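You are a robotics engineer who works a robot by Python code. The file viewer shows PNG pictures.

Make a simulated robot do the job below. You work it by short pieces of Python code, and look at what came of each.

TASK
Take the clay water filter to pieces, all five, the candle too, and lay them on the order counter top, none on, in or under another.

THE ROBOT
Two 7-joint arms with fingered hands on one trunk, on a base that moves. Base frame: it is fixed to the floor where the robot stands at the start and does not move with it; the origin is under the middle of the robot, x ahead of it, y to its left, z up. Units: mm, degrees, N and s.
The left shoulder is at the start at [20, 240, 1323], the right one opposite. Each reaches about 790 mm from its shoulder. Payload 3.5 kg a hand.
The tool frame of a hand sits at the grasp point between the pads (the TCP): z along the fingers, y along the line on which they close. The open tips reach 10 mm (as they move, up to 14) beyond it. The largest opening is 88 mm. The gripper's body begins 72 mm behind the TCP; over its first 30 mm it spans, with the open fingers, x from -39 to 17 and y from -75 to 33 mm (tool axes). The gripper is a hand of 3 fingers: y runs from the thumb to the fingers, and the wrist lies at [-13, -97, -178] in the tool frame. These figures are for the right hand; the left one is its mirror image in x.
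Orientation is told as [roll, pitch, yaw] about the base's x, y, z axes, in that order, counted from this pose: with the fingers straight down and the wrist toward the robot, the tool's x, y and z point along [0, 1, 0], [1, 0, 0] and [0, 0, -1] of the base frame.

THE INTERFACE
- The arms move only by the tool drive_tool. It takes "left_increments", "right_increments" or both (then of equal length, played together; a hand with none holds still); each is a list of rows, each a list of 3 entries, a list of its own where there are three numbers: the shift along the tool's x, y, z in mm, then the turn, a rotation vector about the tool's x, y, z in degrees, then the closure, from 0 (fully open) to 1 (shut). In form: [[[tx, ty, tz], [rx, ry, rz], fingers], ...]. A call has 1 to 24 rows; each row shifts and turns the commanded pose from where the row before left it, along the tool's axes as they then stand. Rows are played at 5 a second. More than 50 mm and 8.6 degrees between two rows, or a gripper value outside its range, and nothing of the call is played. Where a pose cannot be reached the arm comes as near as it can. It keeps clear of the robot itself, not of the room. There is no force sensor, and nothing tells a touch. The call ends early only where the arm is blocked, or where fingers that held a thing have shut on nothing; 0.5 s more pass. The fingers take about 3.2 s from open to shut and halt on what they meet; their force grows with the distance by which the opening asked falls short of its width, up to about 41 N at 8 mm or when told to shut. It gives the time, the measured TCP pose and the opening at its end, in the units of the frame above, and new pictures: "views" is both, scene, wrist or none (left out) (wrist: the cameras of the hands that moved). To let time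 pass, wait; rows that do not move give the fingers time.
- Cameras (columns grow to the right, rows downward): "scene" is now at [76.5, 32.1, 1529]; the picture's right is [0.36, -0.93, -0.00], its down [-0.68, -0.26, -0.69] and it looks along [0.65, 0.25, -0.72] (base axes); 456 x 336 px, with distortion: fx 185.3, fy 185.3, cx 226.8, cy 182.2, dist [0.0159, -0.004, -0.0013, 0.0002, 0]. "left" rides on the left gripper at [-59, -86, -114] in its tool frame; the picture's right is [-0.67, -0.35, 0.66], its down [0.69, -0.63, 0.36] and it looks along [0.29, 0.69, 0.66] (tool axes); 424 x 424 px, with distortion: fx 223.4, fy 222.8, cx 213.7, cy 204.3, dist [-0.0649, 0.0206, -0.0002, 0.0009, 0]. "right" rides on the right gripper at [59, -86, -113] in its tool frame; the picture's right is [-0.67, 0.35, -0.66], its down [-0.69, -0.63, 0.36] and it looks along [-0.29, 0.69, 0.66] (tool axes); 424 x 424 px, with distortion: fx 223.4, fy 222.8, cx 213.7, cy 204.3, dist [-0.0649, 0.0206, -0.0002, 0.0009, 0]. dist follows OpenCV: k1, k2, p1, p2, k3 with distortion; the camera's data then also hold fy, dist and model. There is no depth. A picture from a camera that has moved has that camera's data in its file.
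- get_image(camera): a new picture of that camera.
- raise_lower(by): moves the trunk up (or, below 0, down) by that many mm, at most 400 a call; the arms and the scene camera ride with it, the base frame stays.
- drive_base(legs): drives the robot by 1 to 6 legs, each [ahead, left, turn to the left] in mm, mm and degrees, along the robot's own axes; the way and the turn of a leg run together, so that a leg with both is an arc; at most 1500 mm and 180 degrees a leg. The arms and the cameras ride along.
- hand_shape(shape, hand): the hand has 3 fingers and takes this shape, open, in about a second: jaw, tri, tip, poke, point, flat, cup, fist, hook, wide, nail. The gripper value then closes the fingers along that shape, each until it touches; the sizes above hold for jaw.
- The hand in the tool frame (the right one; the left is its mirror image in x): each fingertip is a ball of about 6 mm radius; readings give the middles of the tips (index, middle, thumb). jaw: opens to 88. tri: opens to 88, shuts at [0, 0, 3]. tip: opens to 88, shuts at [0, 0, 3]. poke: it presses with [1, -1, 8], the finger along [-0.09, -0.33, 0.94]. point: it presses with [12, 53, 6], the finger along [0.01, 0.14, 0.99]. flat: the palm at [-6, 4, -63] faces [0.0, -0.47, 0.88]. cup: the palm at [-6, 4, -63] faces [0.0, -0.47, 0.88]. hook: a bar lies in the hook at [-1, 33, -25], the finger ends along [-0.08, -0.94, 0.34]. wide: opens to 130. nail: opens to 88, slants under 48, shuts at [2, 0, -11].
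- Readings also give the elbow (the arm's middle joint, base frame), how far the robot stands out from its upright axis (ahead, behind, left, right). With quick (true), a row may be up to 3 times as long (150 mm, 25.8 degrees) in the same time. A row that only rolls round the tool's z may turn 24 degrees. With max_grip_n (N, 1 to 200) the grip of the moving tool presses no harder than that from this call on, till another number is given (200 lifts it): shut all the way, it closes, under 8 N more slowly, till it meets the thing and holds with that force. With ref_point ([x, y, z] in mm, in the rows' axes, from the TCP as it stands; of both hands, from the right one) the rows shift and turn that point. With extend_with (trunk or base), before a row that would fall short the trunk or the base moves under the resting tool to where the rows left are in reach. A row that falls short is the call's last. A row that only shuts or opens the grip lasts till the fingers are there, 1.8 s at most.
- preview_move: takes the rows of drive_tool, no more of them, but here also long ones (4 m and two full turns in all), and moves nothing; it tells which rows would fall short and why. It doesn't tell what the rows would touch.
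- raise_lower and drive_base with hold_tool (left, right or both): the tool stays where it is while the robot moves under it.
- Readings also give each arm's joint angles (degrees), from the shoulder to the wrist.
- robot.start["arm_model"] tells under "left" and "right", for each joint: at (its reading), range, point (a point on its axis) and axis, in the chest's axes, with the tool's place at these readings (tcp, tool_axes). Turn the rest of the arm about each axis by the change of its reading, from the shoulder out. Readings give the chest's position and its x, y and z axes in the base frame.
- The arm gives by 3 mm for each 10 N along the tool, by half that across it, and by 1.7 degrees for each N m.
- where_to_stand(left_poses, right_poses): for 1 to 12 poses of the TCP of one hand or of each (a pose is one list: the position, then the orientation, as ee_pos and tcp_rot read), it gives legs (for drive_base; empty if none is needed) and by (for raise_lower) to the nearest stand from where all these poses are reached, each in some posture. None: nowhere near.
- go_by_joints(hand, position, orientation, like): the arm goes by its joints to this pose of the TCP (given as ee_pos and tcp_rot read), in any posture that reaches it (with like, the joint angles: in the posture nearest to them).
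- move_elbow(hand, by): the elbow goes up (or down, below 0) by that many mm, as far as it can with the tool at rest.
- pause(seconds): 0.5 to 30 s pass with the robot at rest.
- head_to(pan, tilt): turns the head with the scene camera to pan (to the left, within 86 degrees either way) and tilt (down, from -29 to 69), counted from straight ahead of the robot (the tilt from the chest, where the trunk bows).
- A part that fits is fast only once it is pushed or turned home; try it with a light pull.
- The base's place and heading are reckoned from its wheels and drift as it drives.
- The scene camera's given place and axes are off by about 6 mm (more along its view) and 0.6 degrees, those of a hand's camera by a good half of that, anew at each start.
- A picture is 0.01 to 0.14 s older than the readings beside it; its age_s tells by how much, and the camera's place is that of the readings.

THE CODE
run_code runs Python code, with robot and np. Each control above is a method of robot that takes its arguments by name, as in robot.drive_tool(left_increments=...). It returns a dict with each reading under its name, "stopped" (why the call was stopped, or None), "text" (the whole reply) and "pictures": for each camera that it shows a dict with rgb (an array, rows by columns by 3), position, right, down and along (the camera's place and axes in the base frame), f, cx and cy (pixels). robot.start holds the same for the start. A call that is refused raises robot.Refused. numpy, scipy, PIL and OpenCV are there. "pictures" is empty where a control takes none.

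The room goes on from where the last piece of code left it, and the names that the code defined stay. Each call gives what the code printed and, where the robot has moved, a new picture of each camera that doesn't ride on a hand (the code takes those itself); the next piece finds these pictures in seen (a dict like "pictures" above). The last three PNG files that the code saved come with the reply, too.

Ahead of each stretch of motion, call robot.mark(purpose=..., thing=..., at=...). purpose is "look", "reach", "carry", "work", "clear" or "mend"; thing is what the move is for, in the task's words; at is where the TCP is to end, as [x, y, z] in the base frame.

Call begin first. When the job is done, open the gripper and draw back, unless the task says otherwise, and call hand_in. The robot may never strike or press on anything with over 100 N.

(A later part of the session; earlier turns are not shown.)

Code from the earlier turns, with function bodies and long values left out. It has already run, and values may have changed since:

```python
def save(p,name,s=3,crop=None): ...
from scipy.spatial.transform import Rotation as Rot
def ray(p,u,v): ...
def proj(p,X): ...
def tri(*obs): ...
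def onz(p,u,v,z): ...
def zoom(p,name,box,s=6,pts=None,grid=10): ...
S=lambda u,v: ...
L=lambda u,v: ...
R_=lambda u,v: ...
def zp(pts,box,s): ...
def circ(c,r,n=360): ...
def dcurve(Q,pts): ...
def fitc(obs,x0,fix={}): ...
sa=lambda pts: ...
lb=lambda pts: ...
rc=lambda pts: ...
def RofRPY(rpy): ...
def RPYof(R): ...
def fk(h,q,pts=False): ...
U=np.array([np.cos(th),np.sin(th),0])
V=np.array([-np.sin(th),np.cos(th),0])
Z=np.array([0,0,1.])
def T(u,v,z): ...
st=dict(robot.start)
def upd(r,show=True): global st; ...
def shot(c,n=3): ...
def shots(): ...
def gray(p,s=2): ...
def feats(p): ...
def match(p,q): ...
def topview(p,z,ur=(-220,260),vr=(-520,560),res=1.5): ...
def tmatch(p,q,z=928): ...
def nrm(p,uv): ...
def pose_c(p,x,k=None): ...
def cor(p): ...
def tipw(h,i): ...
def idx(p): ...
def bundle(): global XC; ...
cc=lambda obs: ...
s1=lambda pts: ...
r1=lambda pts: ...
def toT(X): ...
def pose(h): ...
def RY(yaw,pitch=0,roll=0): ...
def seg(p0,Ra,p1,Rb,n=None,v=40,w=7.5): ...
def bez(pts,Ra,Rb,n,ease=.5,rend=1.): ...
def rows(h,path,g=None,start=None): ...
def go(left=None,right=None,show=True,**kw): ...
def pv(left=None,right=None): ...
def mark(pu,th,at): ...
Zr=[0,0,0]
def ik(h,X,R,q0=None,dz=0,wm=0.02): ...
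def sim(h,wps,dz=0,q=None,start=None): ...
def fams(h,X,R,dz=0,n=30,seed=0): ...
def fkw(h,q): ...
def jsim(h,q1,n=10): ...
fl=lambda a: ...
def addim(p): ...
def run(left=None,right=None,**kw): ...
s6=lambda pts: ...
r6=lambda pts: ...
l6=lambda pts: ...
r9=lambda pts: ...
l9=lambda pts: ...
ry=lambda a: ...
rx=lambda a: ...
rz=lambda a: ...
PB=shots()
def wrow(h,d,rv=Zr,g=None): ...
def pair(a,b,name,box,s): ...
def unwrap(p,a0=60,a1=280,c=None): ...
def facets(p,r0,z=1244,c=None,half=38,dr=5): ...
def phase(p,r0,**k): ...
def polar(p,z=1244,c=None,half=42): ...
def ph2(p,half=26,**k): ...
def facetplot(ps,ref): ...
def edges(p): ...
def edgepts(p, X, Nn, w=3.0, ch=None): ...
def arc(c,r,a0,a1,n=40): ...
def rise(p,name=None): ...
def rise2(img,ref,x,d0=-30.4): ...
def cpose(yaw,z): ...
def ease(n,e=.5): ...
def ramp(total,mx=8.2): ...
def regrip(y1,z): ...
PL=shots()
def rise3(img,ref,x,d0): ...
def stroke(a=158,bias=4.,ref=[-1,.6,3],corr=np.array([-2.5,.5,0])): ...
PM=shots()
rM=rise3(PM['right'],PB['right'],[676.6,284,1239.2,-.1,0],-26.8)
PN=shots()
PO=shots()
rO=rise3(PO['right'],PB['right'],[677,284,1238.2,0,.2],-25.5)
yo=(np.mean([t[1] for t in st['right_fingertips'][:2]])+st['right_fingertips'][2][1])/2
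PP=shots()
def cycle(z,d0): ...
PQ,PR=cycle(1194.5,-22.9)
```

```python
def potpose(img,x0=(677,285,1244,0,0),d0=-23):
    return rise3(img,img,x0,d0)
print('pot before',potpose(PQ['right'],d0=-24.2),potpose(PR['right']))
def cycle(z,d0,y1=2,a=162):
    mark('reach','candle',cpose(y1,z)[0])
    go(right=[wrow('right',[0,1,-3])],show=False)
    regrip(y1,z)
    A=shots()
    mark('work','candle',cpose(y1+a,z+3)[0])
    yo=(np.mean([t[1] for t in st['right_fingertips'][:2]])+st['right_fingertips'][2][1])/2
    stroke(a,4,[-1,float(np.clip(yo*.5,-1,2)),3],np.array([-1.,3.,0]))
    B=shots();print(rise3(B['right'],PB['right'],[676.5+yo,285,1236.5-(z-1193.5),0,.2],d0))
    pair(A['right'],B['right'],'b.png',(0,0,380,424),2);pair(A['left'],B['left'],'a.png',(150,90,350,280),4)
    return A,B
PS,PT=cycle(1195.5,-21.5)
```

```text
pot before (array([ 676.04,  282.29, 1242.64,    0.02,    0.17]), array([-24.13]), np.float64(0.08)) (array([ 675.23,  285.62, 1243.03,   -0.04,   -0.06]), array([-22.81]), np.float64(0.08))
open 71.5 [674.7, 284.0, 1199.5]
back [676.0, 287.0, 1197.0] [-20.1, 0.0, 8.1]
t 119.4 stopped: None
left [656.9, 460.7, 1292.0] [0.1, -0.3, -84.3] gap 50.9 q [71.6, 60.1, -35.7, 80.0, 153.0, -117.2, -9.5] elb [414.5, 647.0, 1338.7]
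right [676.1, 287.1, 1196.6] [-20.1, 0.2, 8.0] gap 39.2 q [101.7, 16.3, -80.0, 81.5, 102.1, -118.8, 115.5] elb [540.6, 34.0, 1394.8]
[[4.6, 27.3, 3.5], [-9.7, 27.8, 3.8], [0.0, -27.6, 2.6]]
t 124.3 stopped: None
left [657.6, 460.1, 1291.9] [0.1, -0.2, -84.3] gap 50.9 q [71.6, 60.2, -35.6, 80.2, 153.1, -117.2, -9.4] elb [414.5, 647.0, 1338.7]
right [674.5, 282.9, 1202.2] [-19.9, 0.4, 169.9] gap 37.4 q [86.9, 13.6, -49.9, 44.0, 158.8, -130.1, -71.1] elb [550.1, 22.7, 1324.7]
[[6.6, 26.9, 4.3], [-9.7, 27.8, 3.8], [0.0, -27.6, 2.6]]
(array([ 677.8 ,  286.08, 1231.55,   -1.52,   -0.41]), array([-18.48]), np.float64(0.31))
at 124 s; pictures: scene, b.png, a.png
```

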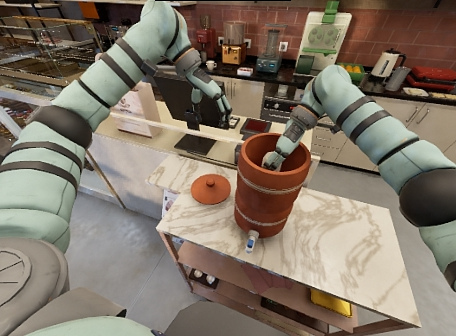

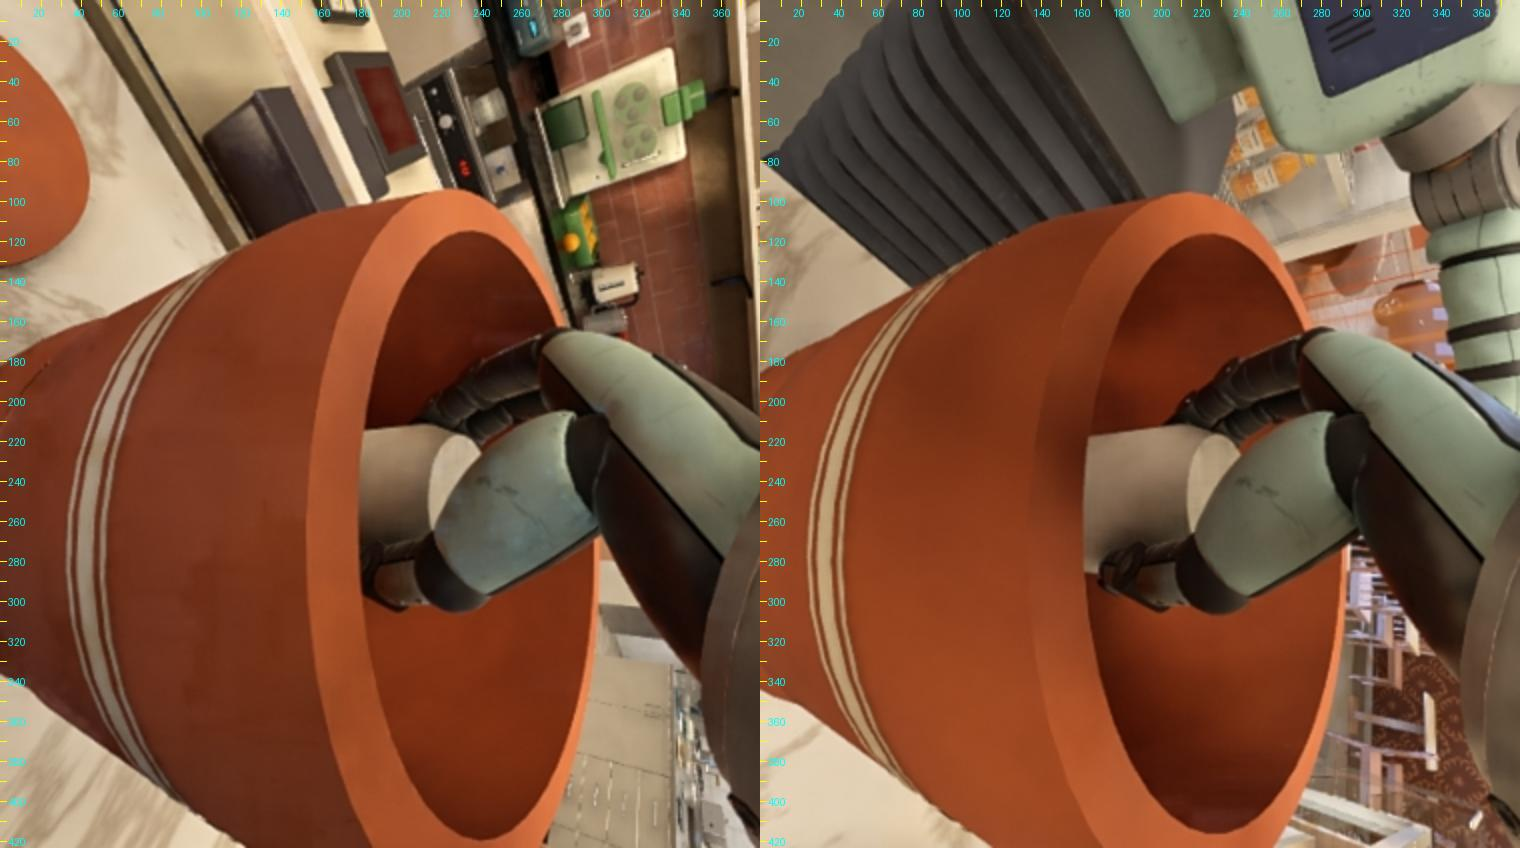

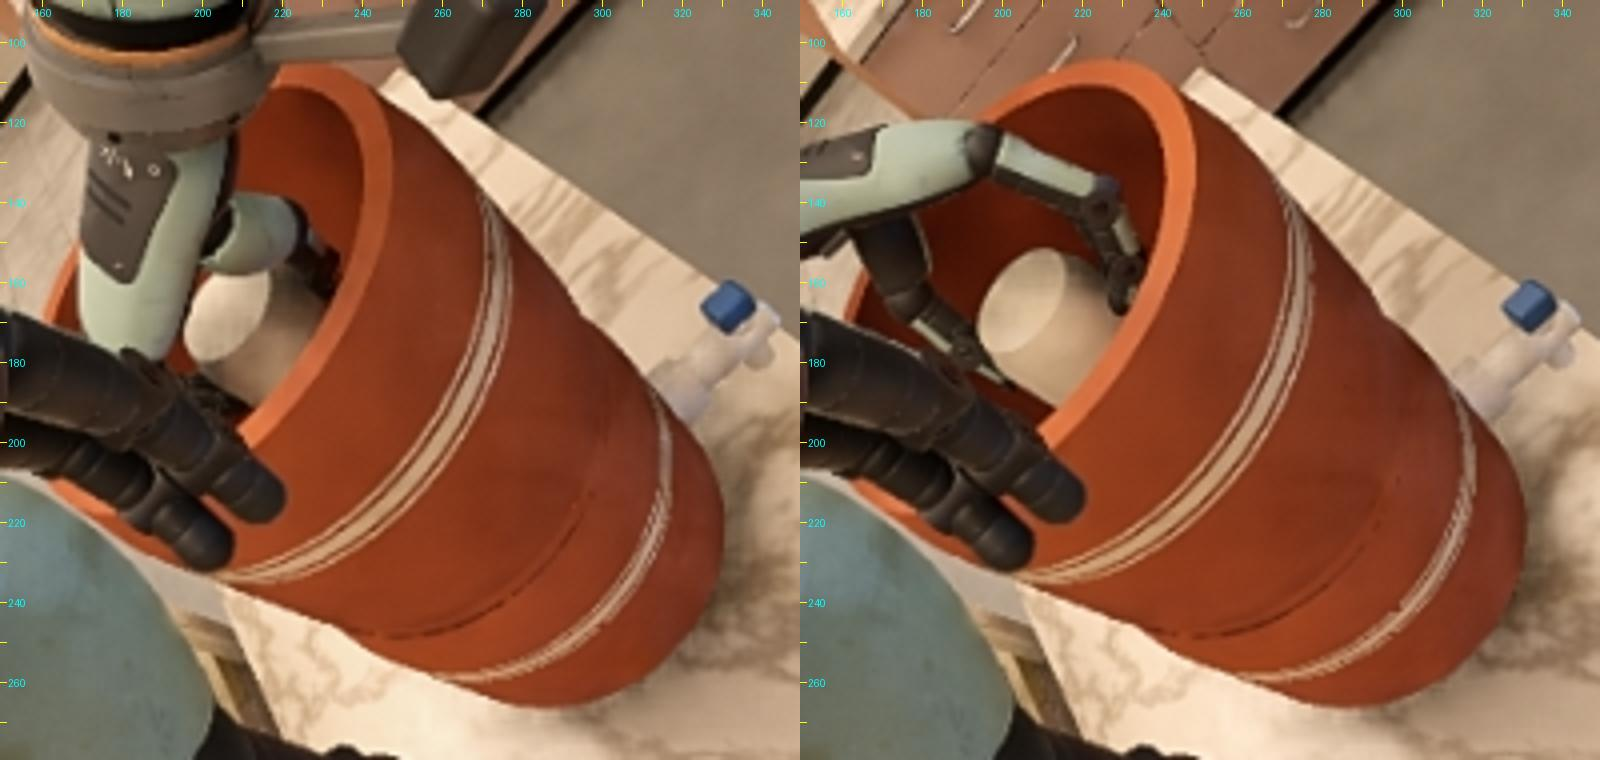

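```python
mark('carry','candle',T(-95,-350,950))
p,R=pose('right')
run(right=rows('right',[(p+d*Z,R) for d in (4,10,17,24)]))
PU=shots();print(st['right_fingertips'])
pair(PT['right'],PU['right'],'b.png',(0,0,380,424),2);pair(PT['left'],PU['left'],'a.png',(150,90,350,280),4)
```

```text
t 125.9 stopped: None
left [657.3, 460.5, 1291.9] [0.1, -0.3, -84.3] gap 50.9 q [71.6, 60.3, -35.6, 80.2, 153.1, -117.2, -9.5] elb [414.5, 647.0, 1338.7]
right [673.0, 283.2, 1226.7] [-19.9, 0.4, 169.8] gap 37.6 q [89.6, 14.2, -49.8, 43.1, 162.2, -132.4, -68.3] elb [550.2, 23.9, 1338.9]
[[4.8, 27.2, 4.4], [-9.7, 27.8, 3.8], [0.0, -27.6, 2.6]]
at 126 s; pictures: scene, b.png, a.png
```

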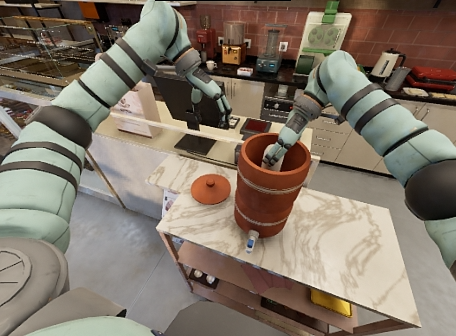

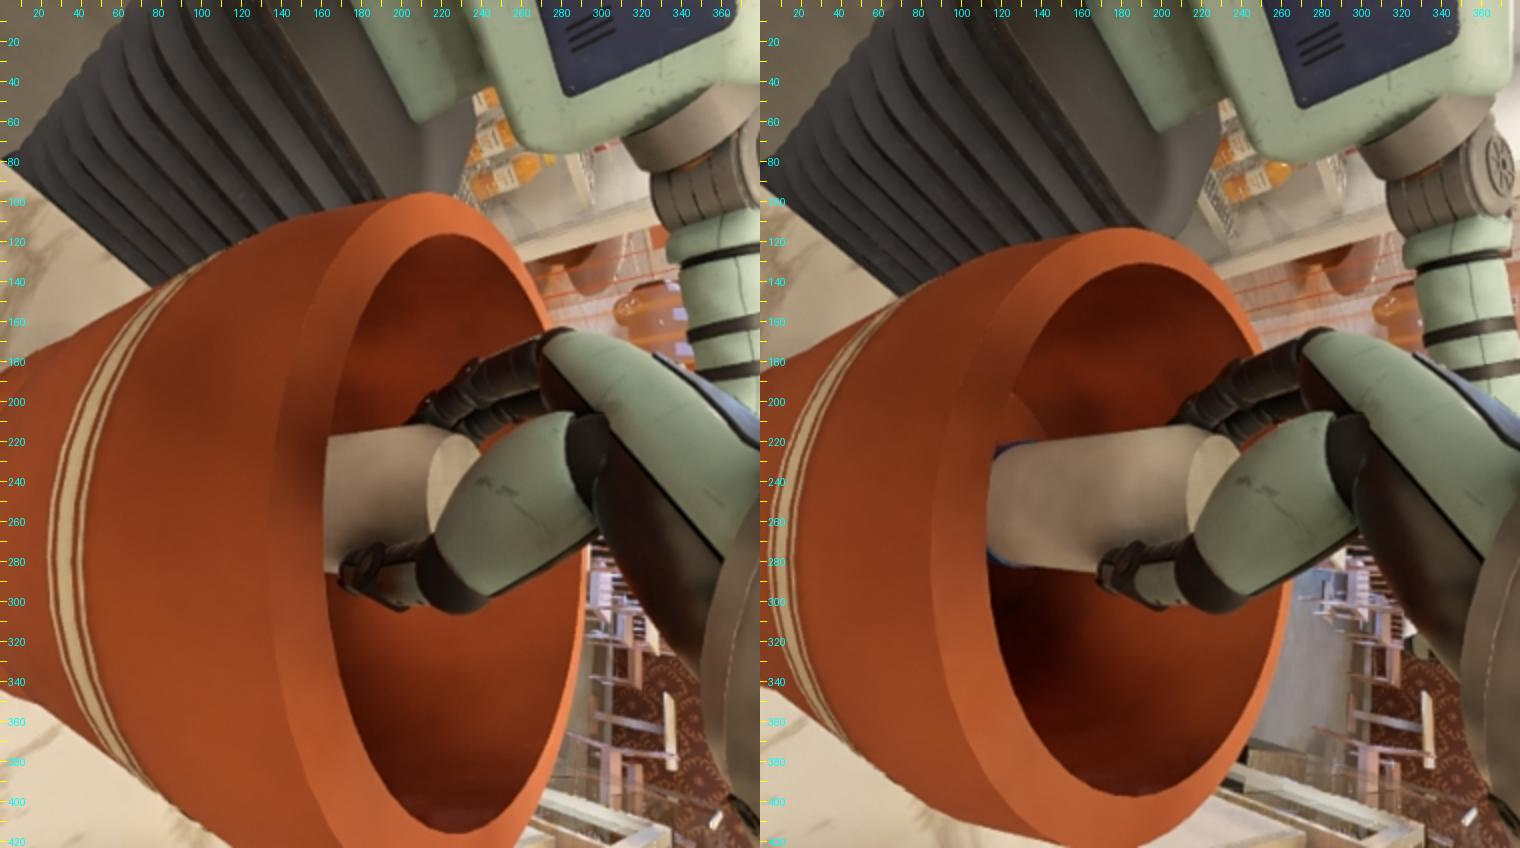

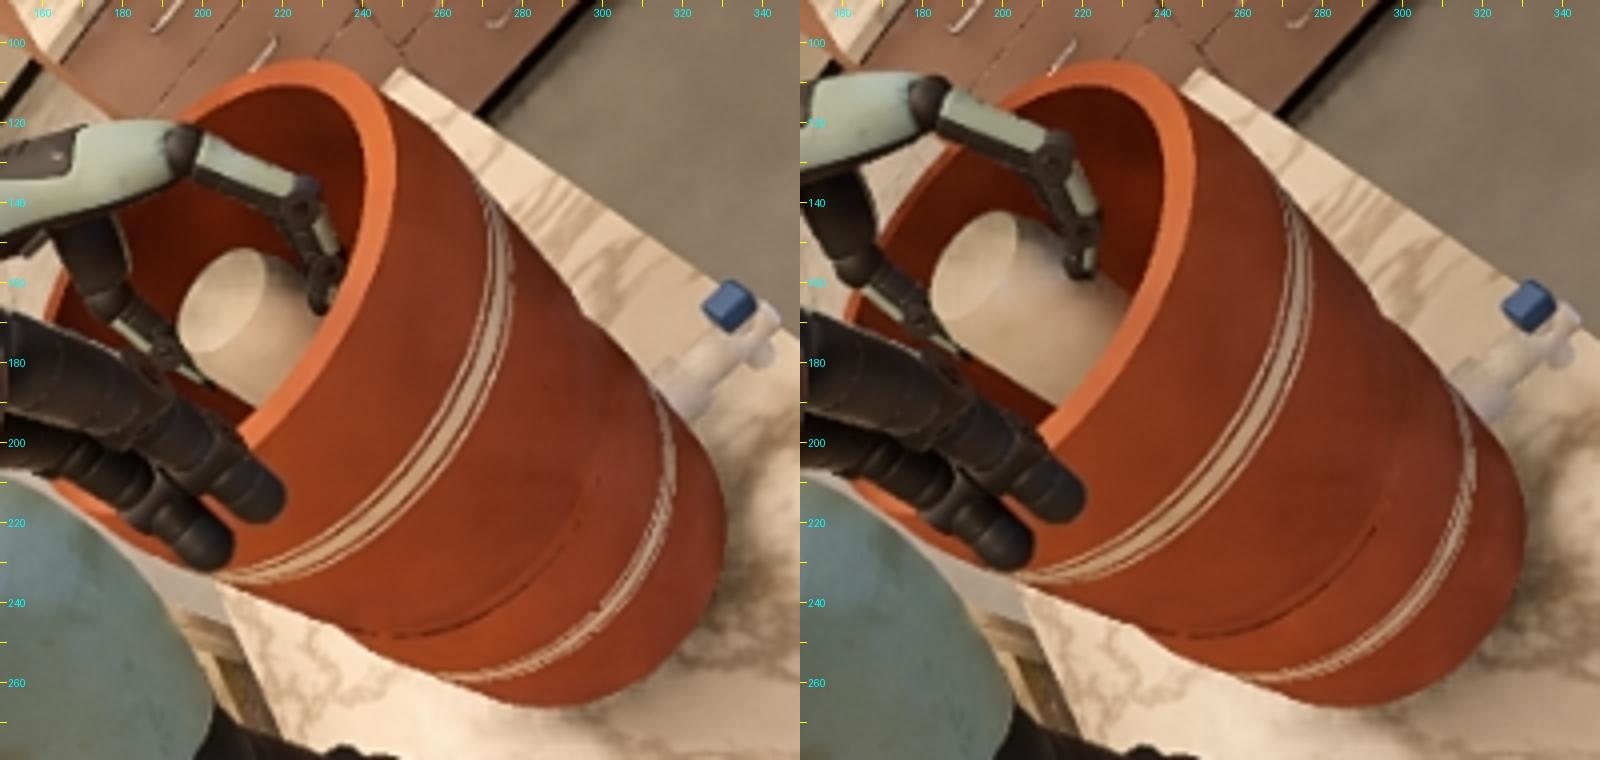

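```python
p,R=pose('right')
t=ramp(100)
run(right=rows('right',[(p+172*e*Z,rz(-100*a)@R) for a,e in zip(t,ease(len(t),.7))]))
PV=shots();print(st['right_fingertips'])
save(PV['right'],'b.png',2);zoom(PV['left'],'a.png',(40,20,260,240),4);zoom(PV['scene'],'c.png',(220,50,350,190),6)
```

```text
t 129.1 stopped: None
left [657.2, 460.6, 1291.9] [0.1, -0.3, -84.3] gap 50.9 q [71.7, 60.2, -35.6, 80.0, 153.1, -117.2, -9.5] elb [416.5, 642.4, 1341.9]
right [673.6, 281.8, 1398.2] [-19.8, 0.3, 70.0] gap 37.6 q [111.0, 37.1, -64.0, 83.6, 115.0, -86.9, 30.4] elb [524.7, -58.7, 1478.0]
[[4.8, 27.2, 4.4], [-9.7, 27.8, 3.8], [0.0, -27.6, 2.6]]
at 129 s; pictures: scene, b.png, a.png, c.png
```

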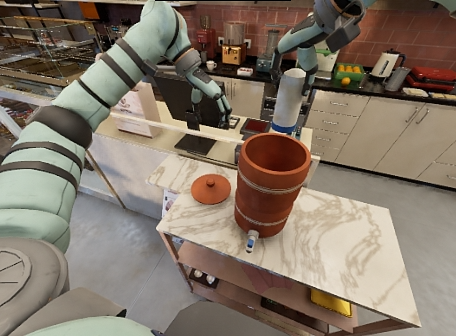

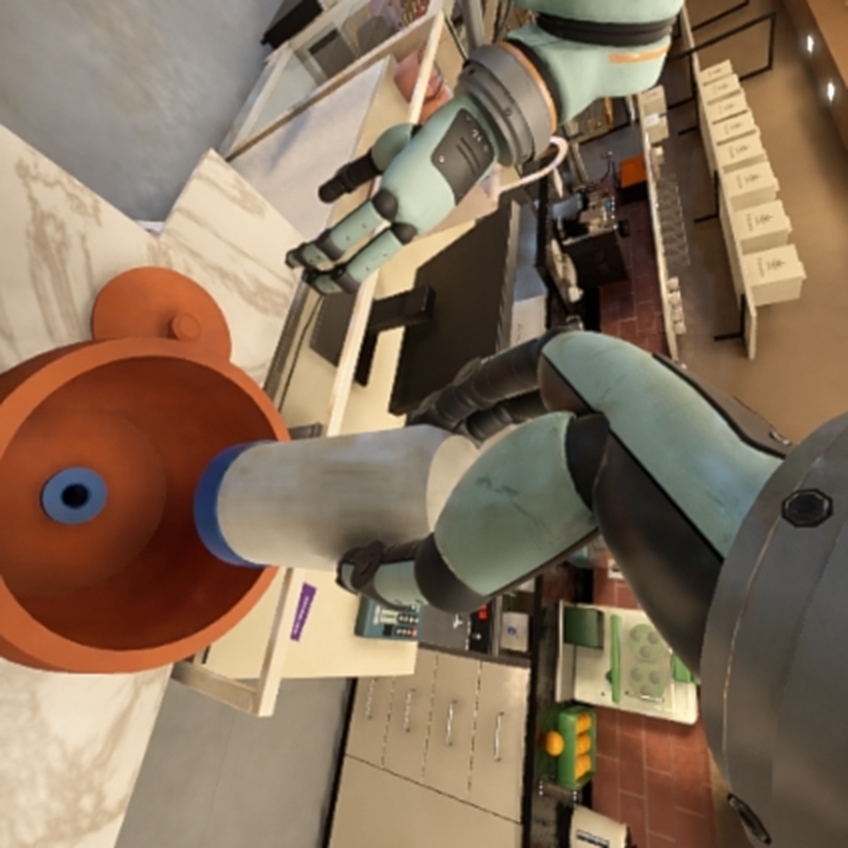

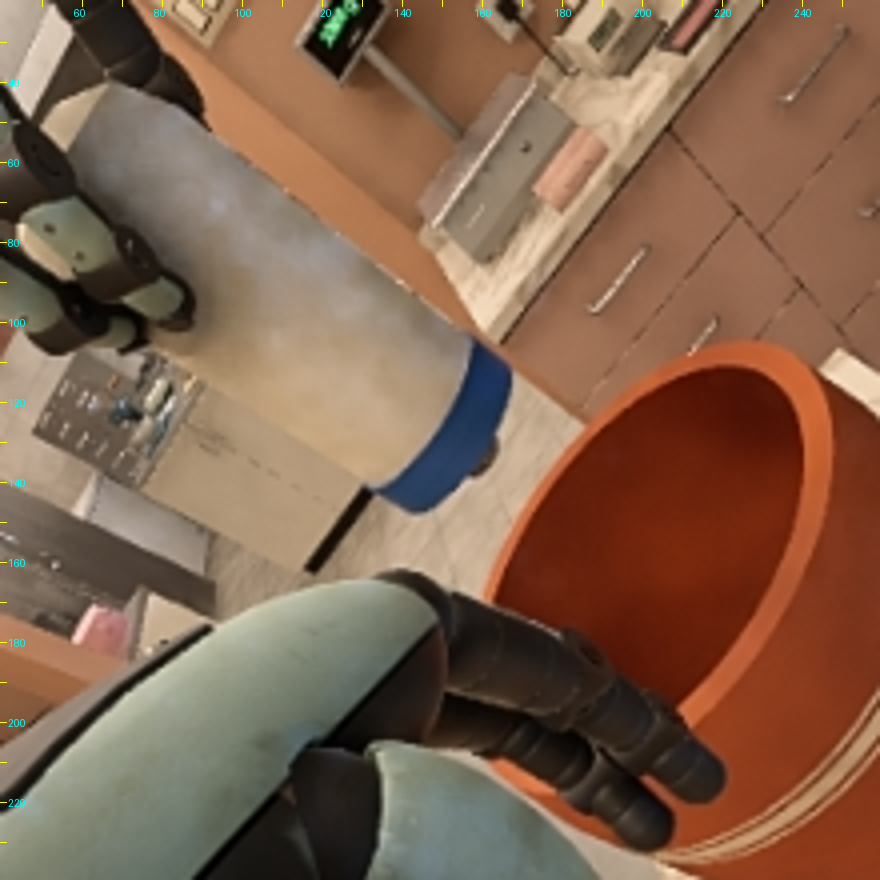

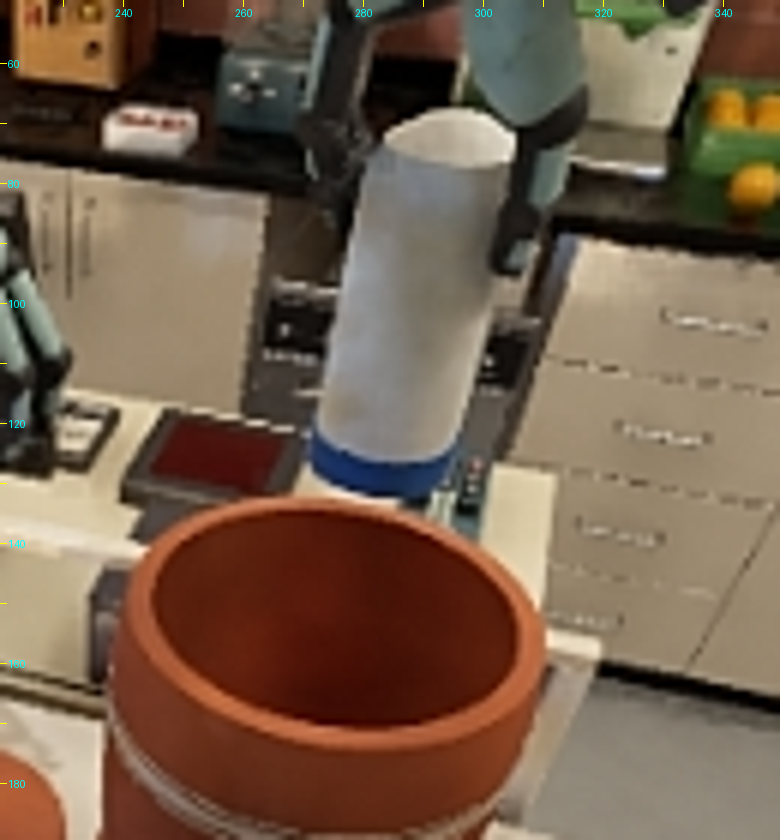

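```python
lV=lambda pts:(PV['left'],zp(pts,(40,20),4));sV=lambda pts:(PV['scene'],zp(pts,(220,50),6));rV=lambda pts:(PV['right'],zp(pts,(0,0),2))
top=fitc(cc([sV([(384,140),(410,157),(460,167),(505,163),(490,117),(450,108),(405,120)]),lV([(108,85),(95,115),(70,150),(50,115),(80,92)]),rV([(427,490),(433,456),(452,436),(430,522)])]),[674,284,1422,21.5],{3:21.5})
mid=fitc(cc([sV([(316,428),(335,450),(380,463),(430,460),(455,443)]),lV([(472,340),(463,385),(430,440),(395,478),(375,488)]),rV([(250,446),(225,473),(216,510),(226,545),(250,562)])]),[674,284,1325,25.5])
bot=fitc(cc([sV([(313,472),(340,489),(385,497),(430,492)]),lV([(511,378),(497,430),(460,485),(425,512)]),rV([(205,467),(194,505),(203,542),(225,563)])]),[674,284,1312,26.5])
print(top,mid,bot)
p,R=pose('right');A_=top[0][:3]-(mid[0][:3]+bot[0][:3])/2;A_/=np.linalg.norm(A_);print(A_)
aT=R.T@A_;cT=R.T@(top[0][:3]-p);fT=R.T@(bot[0][:3]-p);print(aT,cT,fT)
Rl=RY(0)@ry(70);ax=Rl@aT;axh=ax*[1,1,0];axh/=np.linalg.norm(axh);axh[2]=-.008
Rl=Rot.from_rotvec(np.cross(ax,axh)).as_matrix()@Rl
Xl=T(-80,-390,0);Xl[2]=921+25.5-(Rl@cT)[2];print(RPYof(Rl),toT(Xl),toT(Xl+Rl@cT),toT(Xl+Rl@fT))
path=bez([p,T(-20,-200,1420),T(-80,-390,1330),T(-80,-390,1150),Xl+25*Z],R,Rl,20,.6,rend=.95)
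for a,b in path: print(toT(a),toT(a+b@(fT-14*aT)),toT(a+b@[59,-86,-113]))
rw=rows('right',path);print(max(np.linalg.norm(r[0]) for r in rw),max(np.linalg.norm(r[1]) for r in rw));pv(right=rw)
```

```text
(array([ 673.7,  279.6, 1421.3,   21.5]), np.float64(1.47)) (array([ 676.4,  280.4, 1324.7,   25.8]), np.float64(0.33)) (array([ 676.9,  280.5, 1311.7,   27.7]), np.float64(0.29))
[-0.02860032 -0.00824077  0.99955696]
[-0.31591735 -0.02275908 -0.94851371] [ -8.61750697  -2.15404465 -21.43731945] [25.96459529  0.35997821 82.5865619 ]
[72.03591096 -0.0463553   5.59917633] [ -80.  -390.   948.1] [ -82.2 -413.1  946.5] [ -79.6 -303.4  947.3]
[  -5.1  -20.5 1399.7] [  -3.8  -18.4 1299.2] [-125.5  -57.6 1487.9]
[  -7.4  -42.5 1400.9] [  -9.1  -35.6 1300.6] [-126.2  -80.4 1490.9]
[ -10.8  -69.4 1400.8] [ -15.7  -56.5 1301.2] [-127.6 -108.5 1492.9]
[ -15.2 -100.5 1398.8] [ -23.7  -80.4 1300.6] [-129.6 -141.  1493.1]
[ -20.7 -134.8 1393.8] [ -32.8 -106.8 1297.9] [-132.6 -177.4 1490.3]
[ -27.3 -171.3 1385. ] [ -42.7 -134.8 1292.5] [-136.3 -216.4 1483.7]
[ -34.8 -208.9 1371.5] [ -52.9 -163.5 1283.6] [-140.8 -257.1 1472. ]
[ -42.9 -246.1 1352.5] [ -63.1 -191.6 1270.4] [-145.8 -297.7 1454.5]
[ -51.  -281.1 1327.7] [ -72.5 -217.9 1252.5] [-150.9 -336.6 1430.6]
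[ -58.6 -312.1 1297. ] [ -80.5 -240.7 1229.6] [-155.7 -371.8 1400.3]
[ -65.3 -337.8 1261.5] [ -86.5 -259.  1202.7] [-159.8 -401.7 1364.6]
[ -70.6 -357.3 1222.8] [ -90.3 -272.2 1173.1] [-162.8 -425.7 1325.2]
[ -74.4 -371.1 1182.8] [ -91.7 -280.7 1142.3] [-164.7 -443.7 1283.9]
[ -77.  -380.  1143.2] [ -91.3 -285.6 1111.8] [-165.8 -456.7 1242.7]
[ -78.6 -385.3 1105.4] [ -89.4 -287.9 1082.7] [-166.2 -465.7 1202.9]
[ -79.4 -388.1 1070.4] [ -86.5 -288.9 1055.7] [-166.2 -471.8 1165.8]
[ -79.8 -389.4 1039. ] [ -83.2 -289.2 1031.4] [-166.2 -476.  1132.3]
[ -80.  -389.9 1011.9] [ -79.9 -289.3 1010.3] [-166.1 -478.8 1103.2]
[ -80.  -390.   989.7] [ -79.3 -289.4  989.1] [-166.1 -479.3 1080.6]
[ -80.  -390.   973.1] [ -79.3 -289.4  972.4] [-166.1 -479.3 1064. ]
44.302438067369856 7.371954180387
every row is in reach
right fingertips at the last pose, as now bent (base frame): [[662.0, -101.0, 977.0], [664.0, -106.0, 964.0], [608.0, -109.0, 972.0]]
at 129 s; pictures: scene
```

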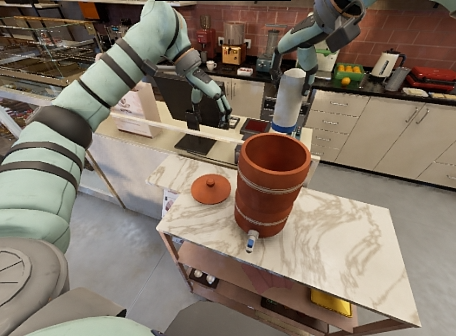

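```python
mark('carry','candle',Xl)
run(right=rw,max_grip_n=30)
PW=shots();print(st['right_fingertips'])
p,R=pose('right')
def cyl(c,a,r,n=40):
    a=a/np.linalg.norm(a);e=np.cross(a,[.3,.5,.8]);e/=np.linalg.norm(e);f=np.cross(a,e);t=np.linspace(0,2*np.pi,n,endpoint=False);return c+r*(np.cos(t)[:,None]*e+np.sin(t)[:,None]*f)
pts=np.vstack([cyl(p+R@cT,R@aT,21.5),cyl(p+R@fT,R@aT,27)])
zoom(cor(PW['right']),'b.png',(0,0,424,424),2,pts=pts);zoom(cor(PW['scene']),'c.png',(320,200,456,320),6,pts=pts)
```

```text
t 134.1 stopped: None
left [656.9, 459.5, 1293.2] [0.1, -0.2, -84.3] gap 50.9 q [71.7, 60.0, -35.7, 79.7, 153.0, -117.3, -9.7] elb [416.2, 640.4, 1338.9]
right [636.1, -109.0, 972.9] [72.1, -0.3, 5.9] gap 35.6 q [0.1, 44.5, -3.9, 75.1, 146.5, -67.9, -0.3] elb [283.4, -259.6, 1105.2]
[[5.3, 26.9, 2.1], [-8.8, 27.1, 2.8], [1.1, -27.8, 3.1]]
at 134 s; pictures: scene, b.png, c.png
```

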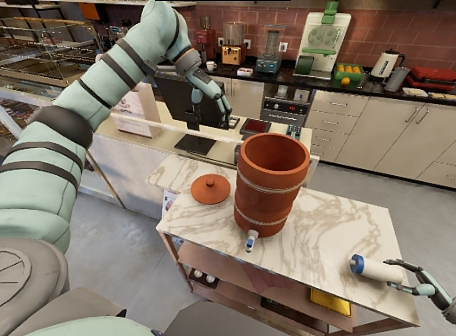

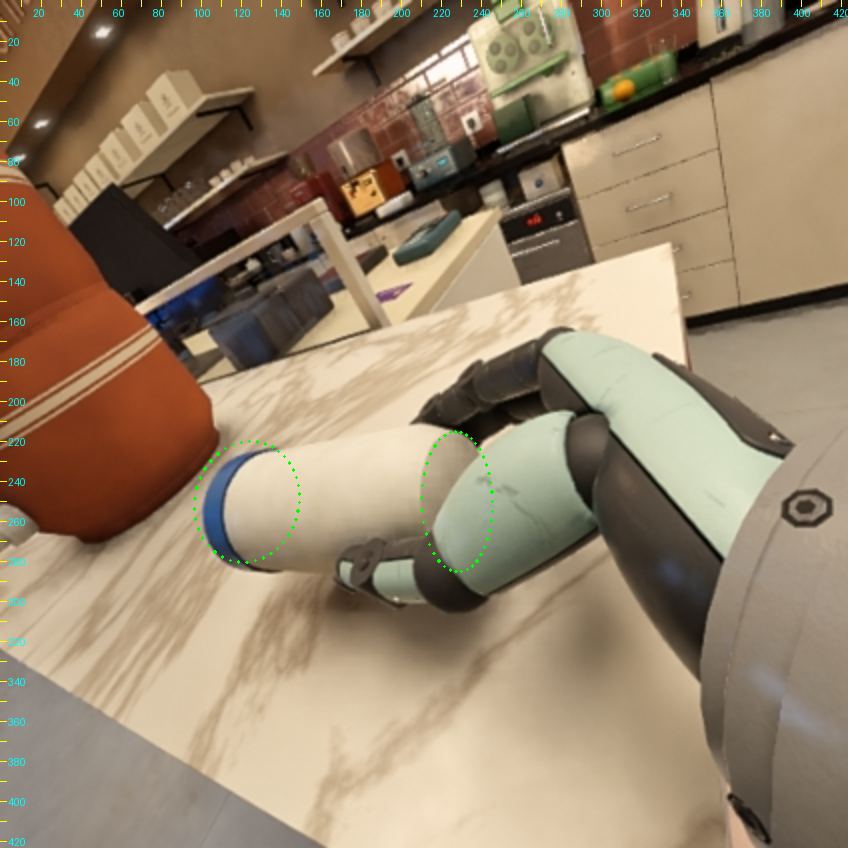

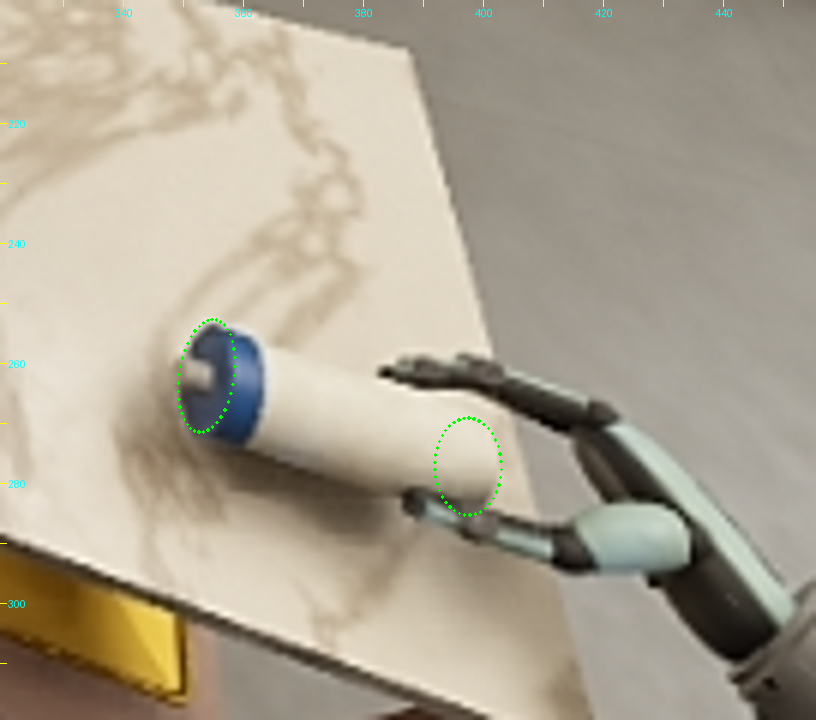

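```python
p,R=pose('right')
run(right=rows('right',[(p-d*Z,R@ry(a)) for d,a in ((7,.5),(14,1),(19,1.5),(22,1.5),(24,1.5),(25.5,1.5))]))
PX=shots();print(st['right_fingertips'])
p,R=pose('right')
lev=lambda X,z:np.r_[X[:2],z]
pts=np.vstack([cyl(lev(p+R@cT,946.5),V,21.5),cyl(lev(p+R@fT,947.5),V,26.5)])
zoom(cor(PX['right']),'b.png',(60,140,300,340),4,pts=pts);zoom(cor(PX['scene']),'c.png',(320,200,456,320),6,pts=pts)
pair(PW['right'],PX['right'],'a.png',(80,180,280,320),4)
```

```text
t 135.5 stopped: None
left [656.8, 459.7, 1293.2] [0.1, -0.2, -84.3] gap 50.9 q [71.7, 60.0, -35.7, 79.7, 153.0, -117.3, -9.7] elb [416.2, 640.4, 1338.9]
right [636.0, -110.1, 948.8] [73.4, 0.0, 5.4] gap 35.7 q [1.8, 39.5, -1.2, 68.4, 145.3, -73.2, -1.5] elb [291.1, -239.5, 1089.7]
[[4.1, 27.2, 3.0], [-9.3, 27.3, 3.4], [0.2, -28.2, 3.2]]
at 135 s; pictures: scene, b.png, c.png, a.png
```

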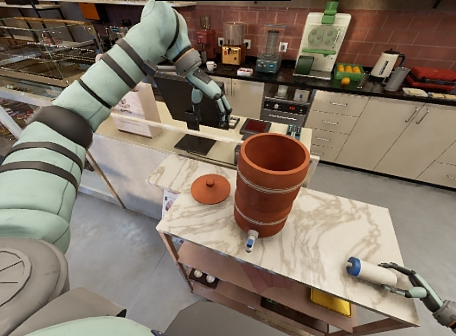

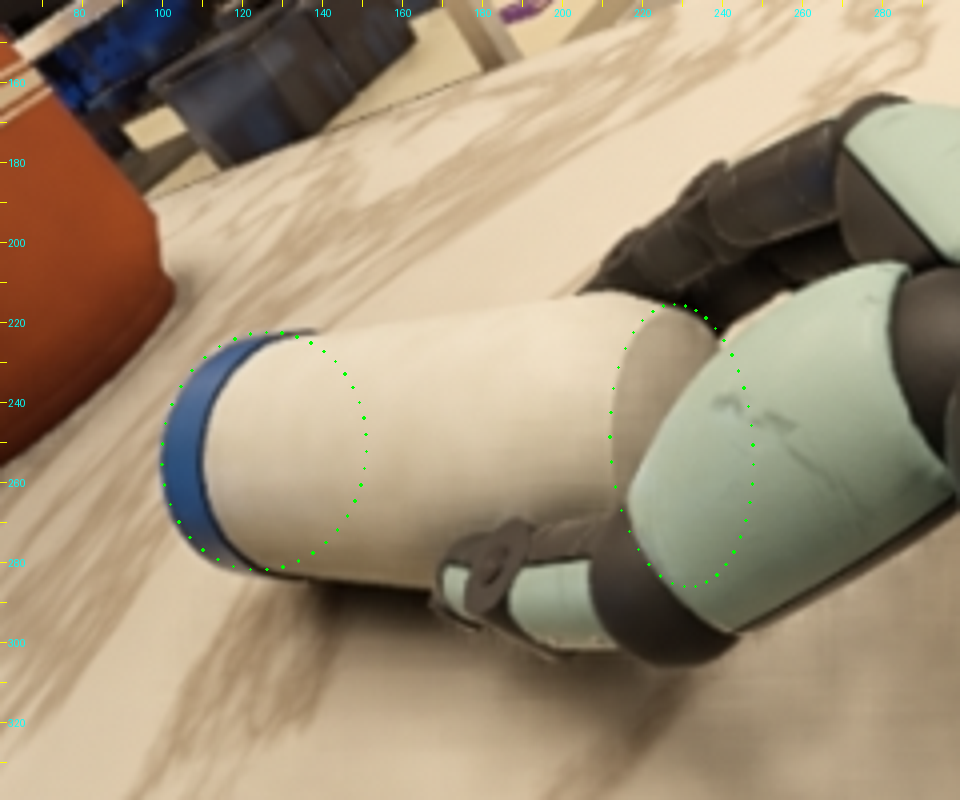

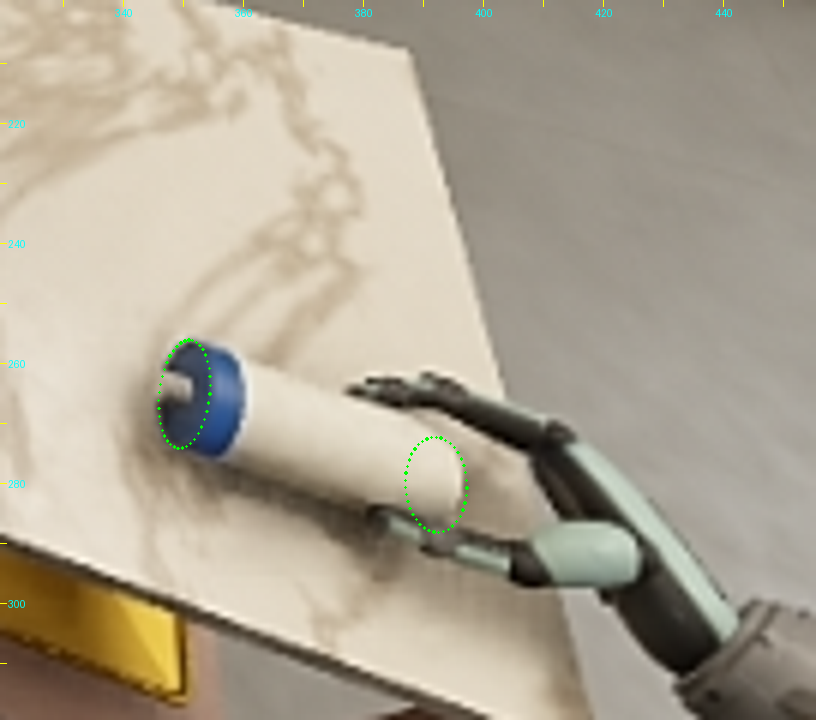

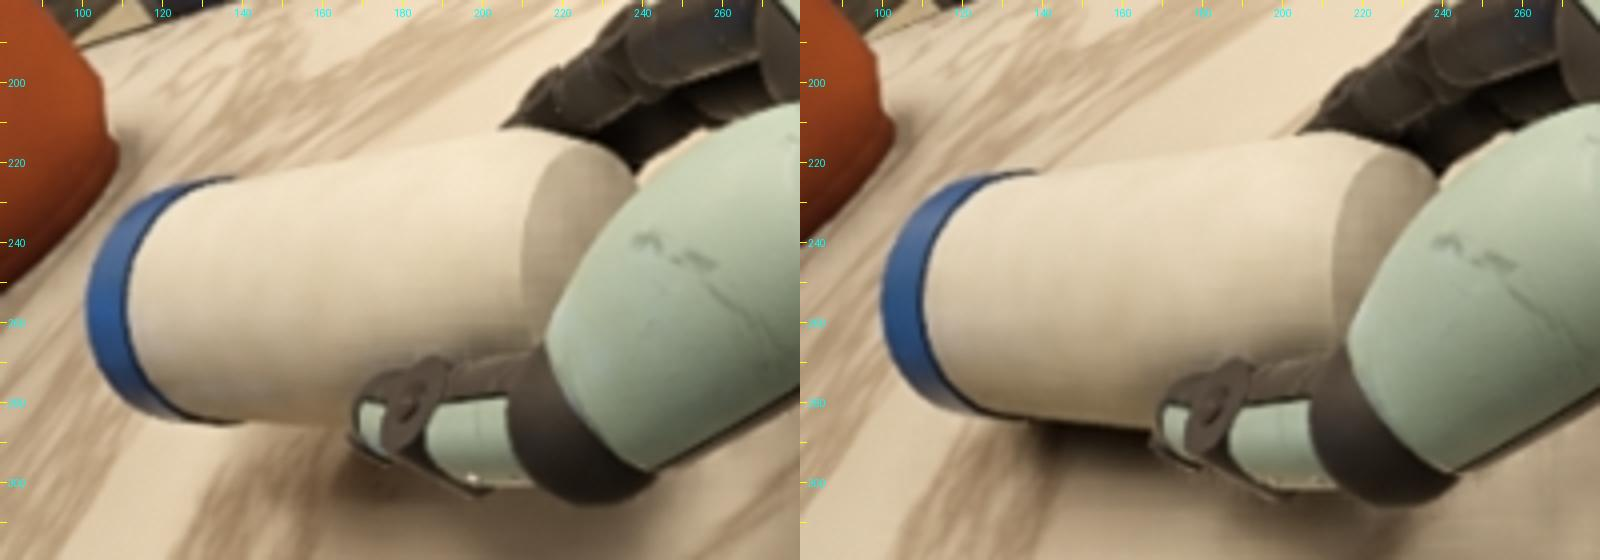

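```python
mark('clear','candle',T(-80,-400,1050))
go(right=[wrow('right',-.8*Z,g=.62)]+[[Zr,Zr,g] for g in (.56,.5,.44,.38,.31,.24,.2)])
PY=shots();print(st['right_fingertips'])
upd(robot.pause(seconds=.8),False)
PZ=shots()
pair(PY['right'],PZ['right'],'a.png',(80,180,280,340),4)
pair(PY['scene'],PZ['scene'],'b.png',(320,220,440,320),6)
```

```text
t 138.0 stopped: None
left [656.6, 459.8, 1293.3] [0.1, -0.2, -84.3] gap 50.9 q [71.7, 60.0, -35.7, 79.6, 153.0, -117.3, -9.7] elb [416.6, 643.9, 1343.4]
right [636.2, -108.5, 949.5] [73.4, 0.0, 5.4] gap 68.3 q [1.9, 39.4, -1.2, 68.0, 145.4, -73.4, -1.6] elb [289.8, -235.7, 1090.3]
[[4.6, 40.6, 4.1], [-9.0, 40.8, 2.9], [-0.1, -41.8, 2.3]]
at 139 s; pictures: scene, a.png, b.png
```

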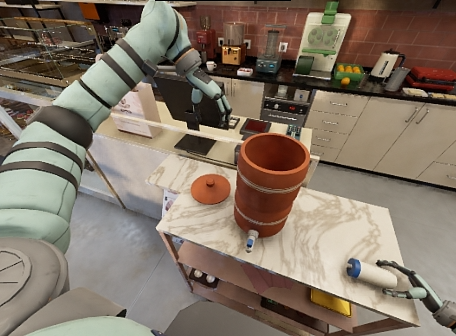

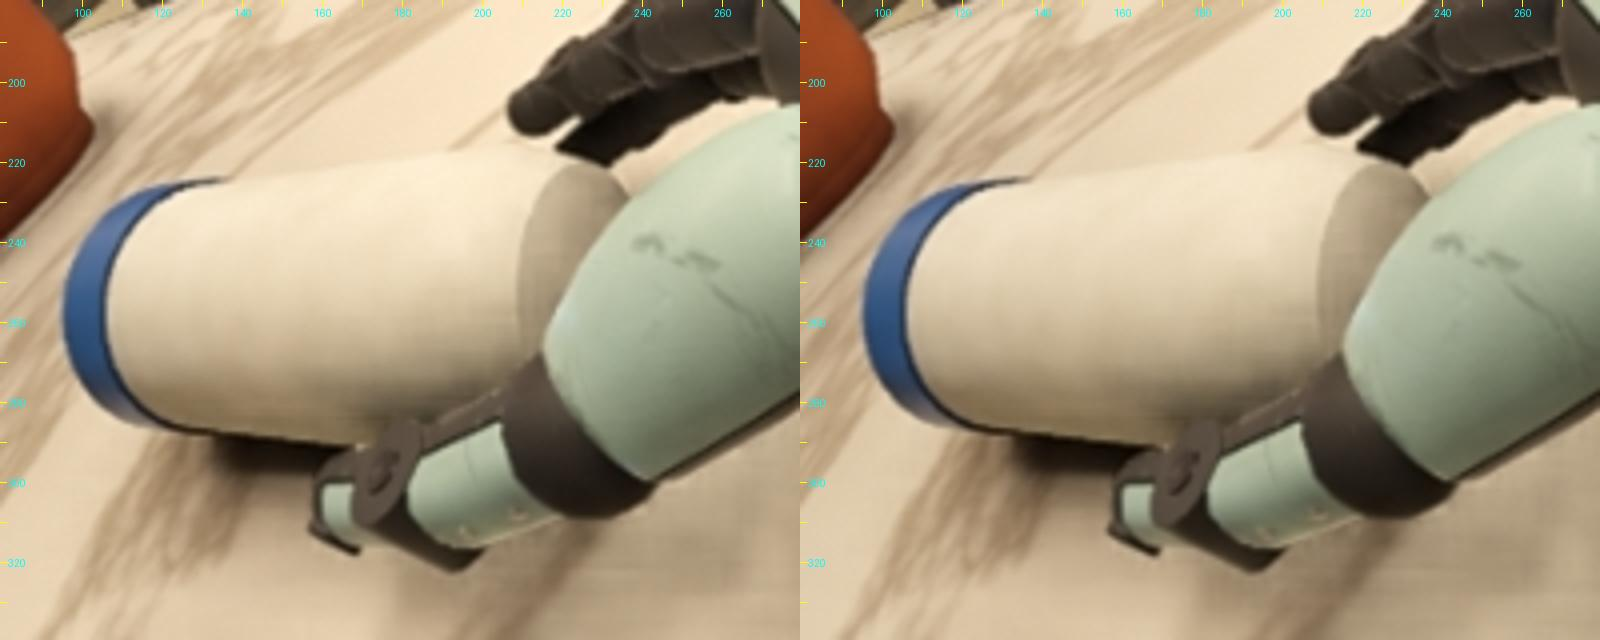

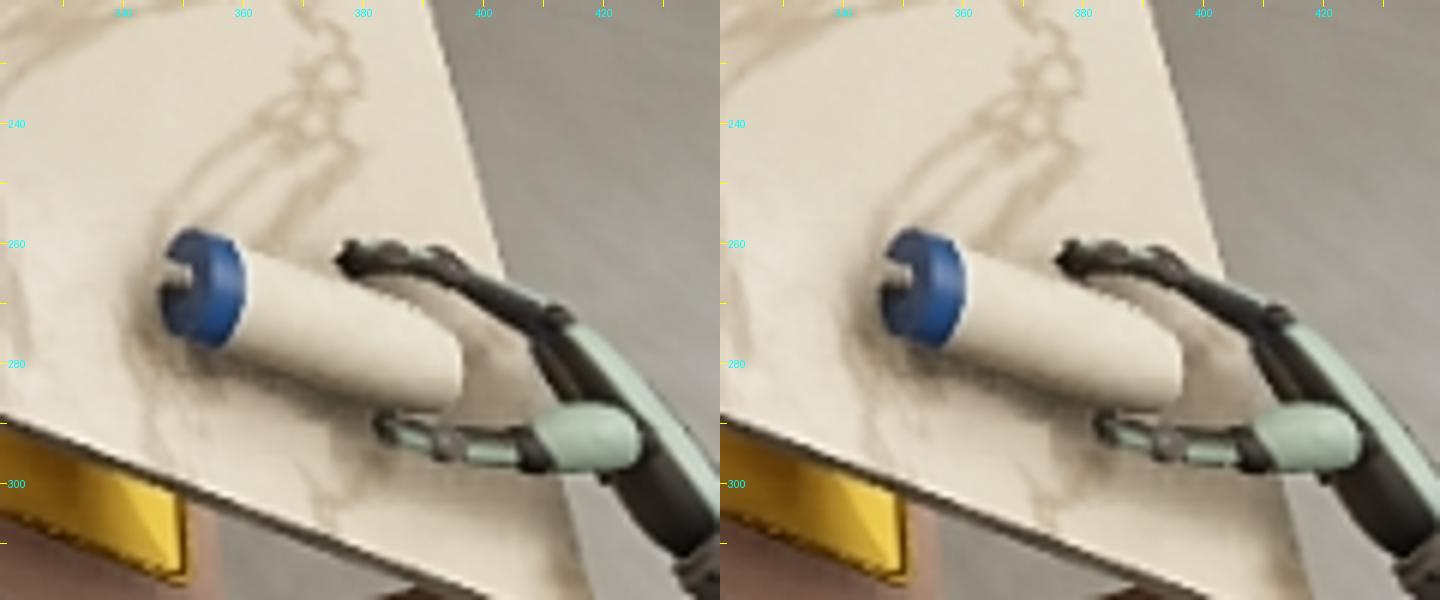

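```python
CP=np.array([675.5,284.,0]);DEST=T(75,-230,0)
gl=CP+86*V;gr=CP-86*V;D=DEST-CP
sim('left',[(gl+1224*Z,RY(-90)),(gl+1270*Z,RY(-90)),(gl+D+1270*Z,RY(-90)),(gl+D+1055*Z,RY(-90))])
sim('right',[(T(-60,-350,1200),RY(45)@ry(30)),(gr+1224*Z,RY(90)),(gr+1270*Z,RY(90)),(gr+D+1270*Z,RY(90)),(gr+D+1055*Z,RY(90))])
p,R=pose('right');p1=p+45*Z-8*V
pr=[(p+8*Z-2*V-1*U,R),(p+24*Z-5*V-2*U,R),(p1,R)]+bez([p1,p1+150*Z,T(-30,-290,1340),gr+1340*Z-40*V,gr+1272*Z],R,RY(90),18,.35)
p,R=pose('left')
pl=[(p,R)]*13+bez([p,gl+1296*Z+10*V,gl+1272*Z],R,RY(-90),8,.8)
rr_=rows('right',pr,[.2]*5+list(np.linspace(.2,.5,16)));rl_=rows('left',pl,[.42]*13+[.5]*8)
print(max(np.linalg.norm(r[0]) for r in rr_),max(np.linalg.norm(r[1]) for r in rr_));pv(rl_,rr_)
print([tuple(toT(a)) for a,b in pr[8:]])
```

```text
[  -1.5   84.  1224. ] [  0.   0. -84.] [  66.   49.  -37.   86.  136. -105.   -8.] 0.0 elb [309. 397. -27.]
[  -1.5   84.  1270. ] [  0.   0. -84.] [  72.   50.  -37.   84.  142. -109.   -5.] 0.0 elb [315. 393.   3.]
[  75. -144. 1270.] [  0.   0. -84.] [ 103.    3.  -41.   12.  127. -101.  -29.] 1.0 elb [333. 119.  80.]
[  75. -144. 1055.] [  0.   0. -84.] [ 83.  -3. -48.  11. 117. -79. -49.] 1.8 elb [333. 119. -33.]
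[ -60. -350. 1200.] [30.  0. 51.] [  36.   67.  -13.   93.  144. -102.   23.] 0.0 elb [ 189. -499.  -69.]
[  -1.5  -88.  1224. ] [ 0.  0. 96.] [  69.   29.  -32.   82.  123. -111.    4.] 0.0 elb [ 344. -309.  -54.]
[  -1.5  -88.  1270. ] [ 0.  0. 96.] [  75.   31.  -32.   80.  129. -113.    7.] 0.0 elb [ 350. -306.  -19.]
[  75. -316. 1270.] [ 0.  0. 96.] [  77.   44.  -27.   46.  145. -135.  -18.] 0.0 elb [ 331. -367.   20.]
[  75. -316. 1055.] [ 0.  0. 96.] [  56.   35.  -21.   46.  119. -114.  -45.] 0.0 elb [ 311. -360.  -99.]
33.84168157707717 7.236637242488096
every row is in reach
left fingertips at the last pose, as now bent (base frame): [[666.0, 339.0, 1265.0], [681.0, 340.0, 1265.0], [665.0, 403.0, 1267.0]]
right fingertips at the last pose, as now bent (base frame): [[673.0, 238.0, 1267.0], [687.0, 239.0, 1268.0], [686.0, 156.0, 1268.0]]
[(np.float64(-64.7), np.float64(-360.4), np.float64(1148.0)), (np.float64(-59.4), np.float64(-345.4), np.float64(1176.5)), (np.float64(-53.5), np.float64(-327.5), np.float64(1204.2)), (np.float64(-47.0), np.float64(-306.9), np.float64(1230.3)), (np.float64(-40.1), np.float64(-283.7), np.float64(1253.9)), (np.float64(-33.1), np.float64(-258.1), np.float64(1274.3)), (np.float64(-26.1), np.float64(-230.6), np.float64(1290.6)), (np.float64(-19.4), np.float64(-201.9), np.float64(1301.9)), (np.float64(-13.3), np.float64(-173.0), np.float64(1307.5)), (np.float64(-8.2), np.float64(-145.3), np.float64(1306.8)), (np.float64(-4.4), np.float64(-120.6), np.float64(1299.9)), (np.float64(-2.2), np.float64(-101.0), np.float64(1287.6)), (np.float64(-1.5), np.float64(-88.0), np.float64(1272.0))]
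at 139 s; pictures: scene
```

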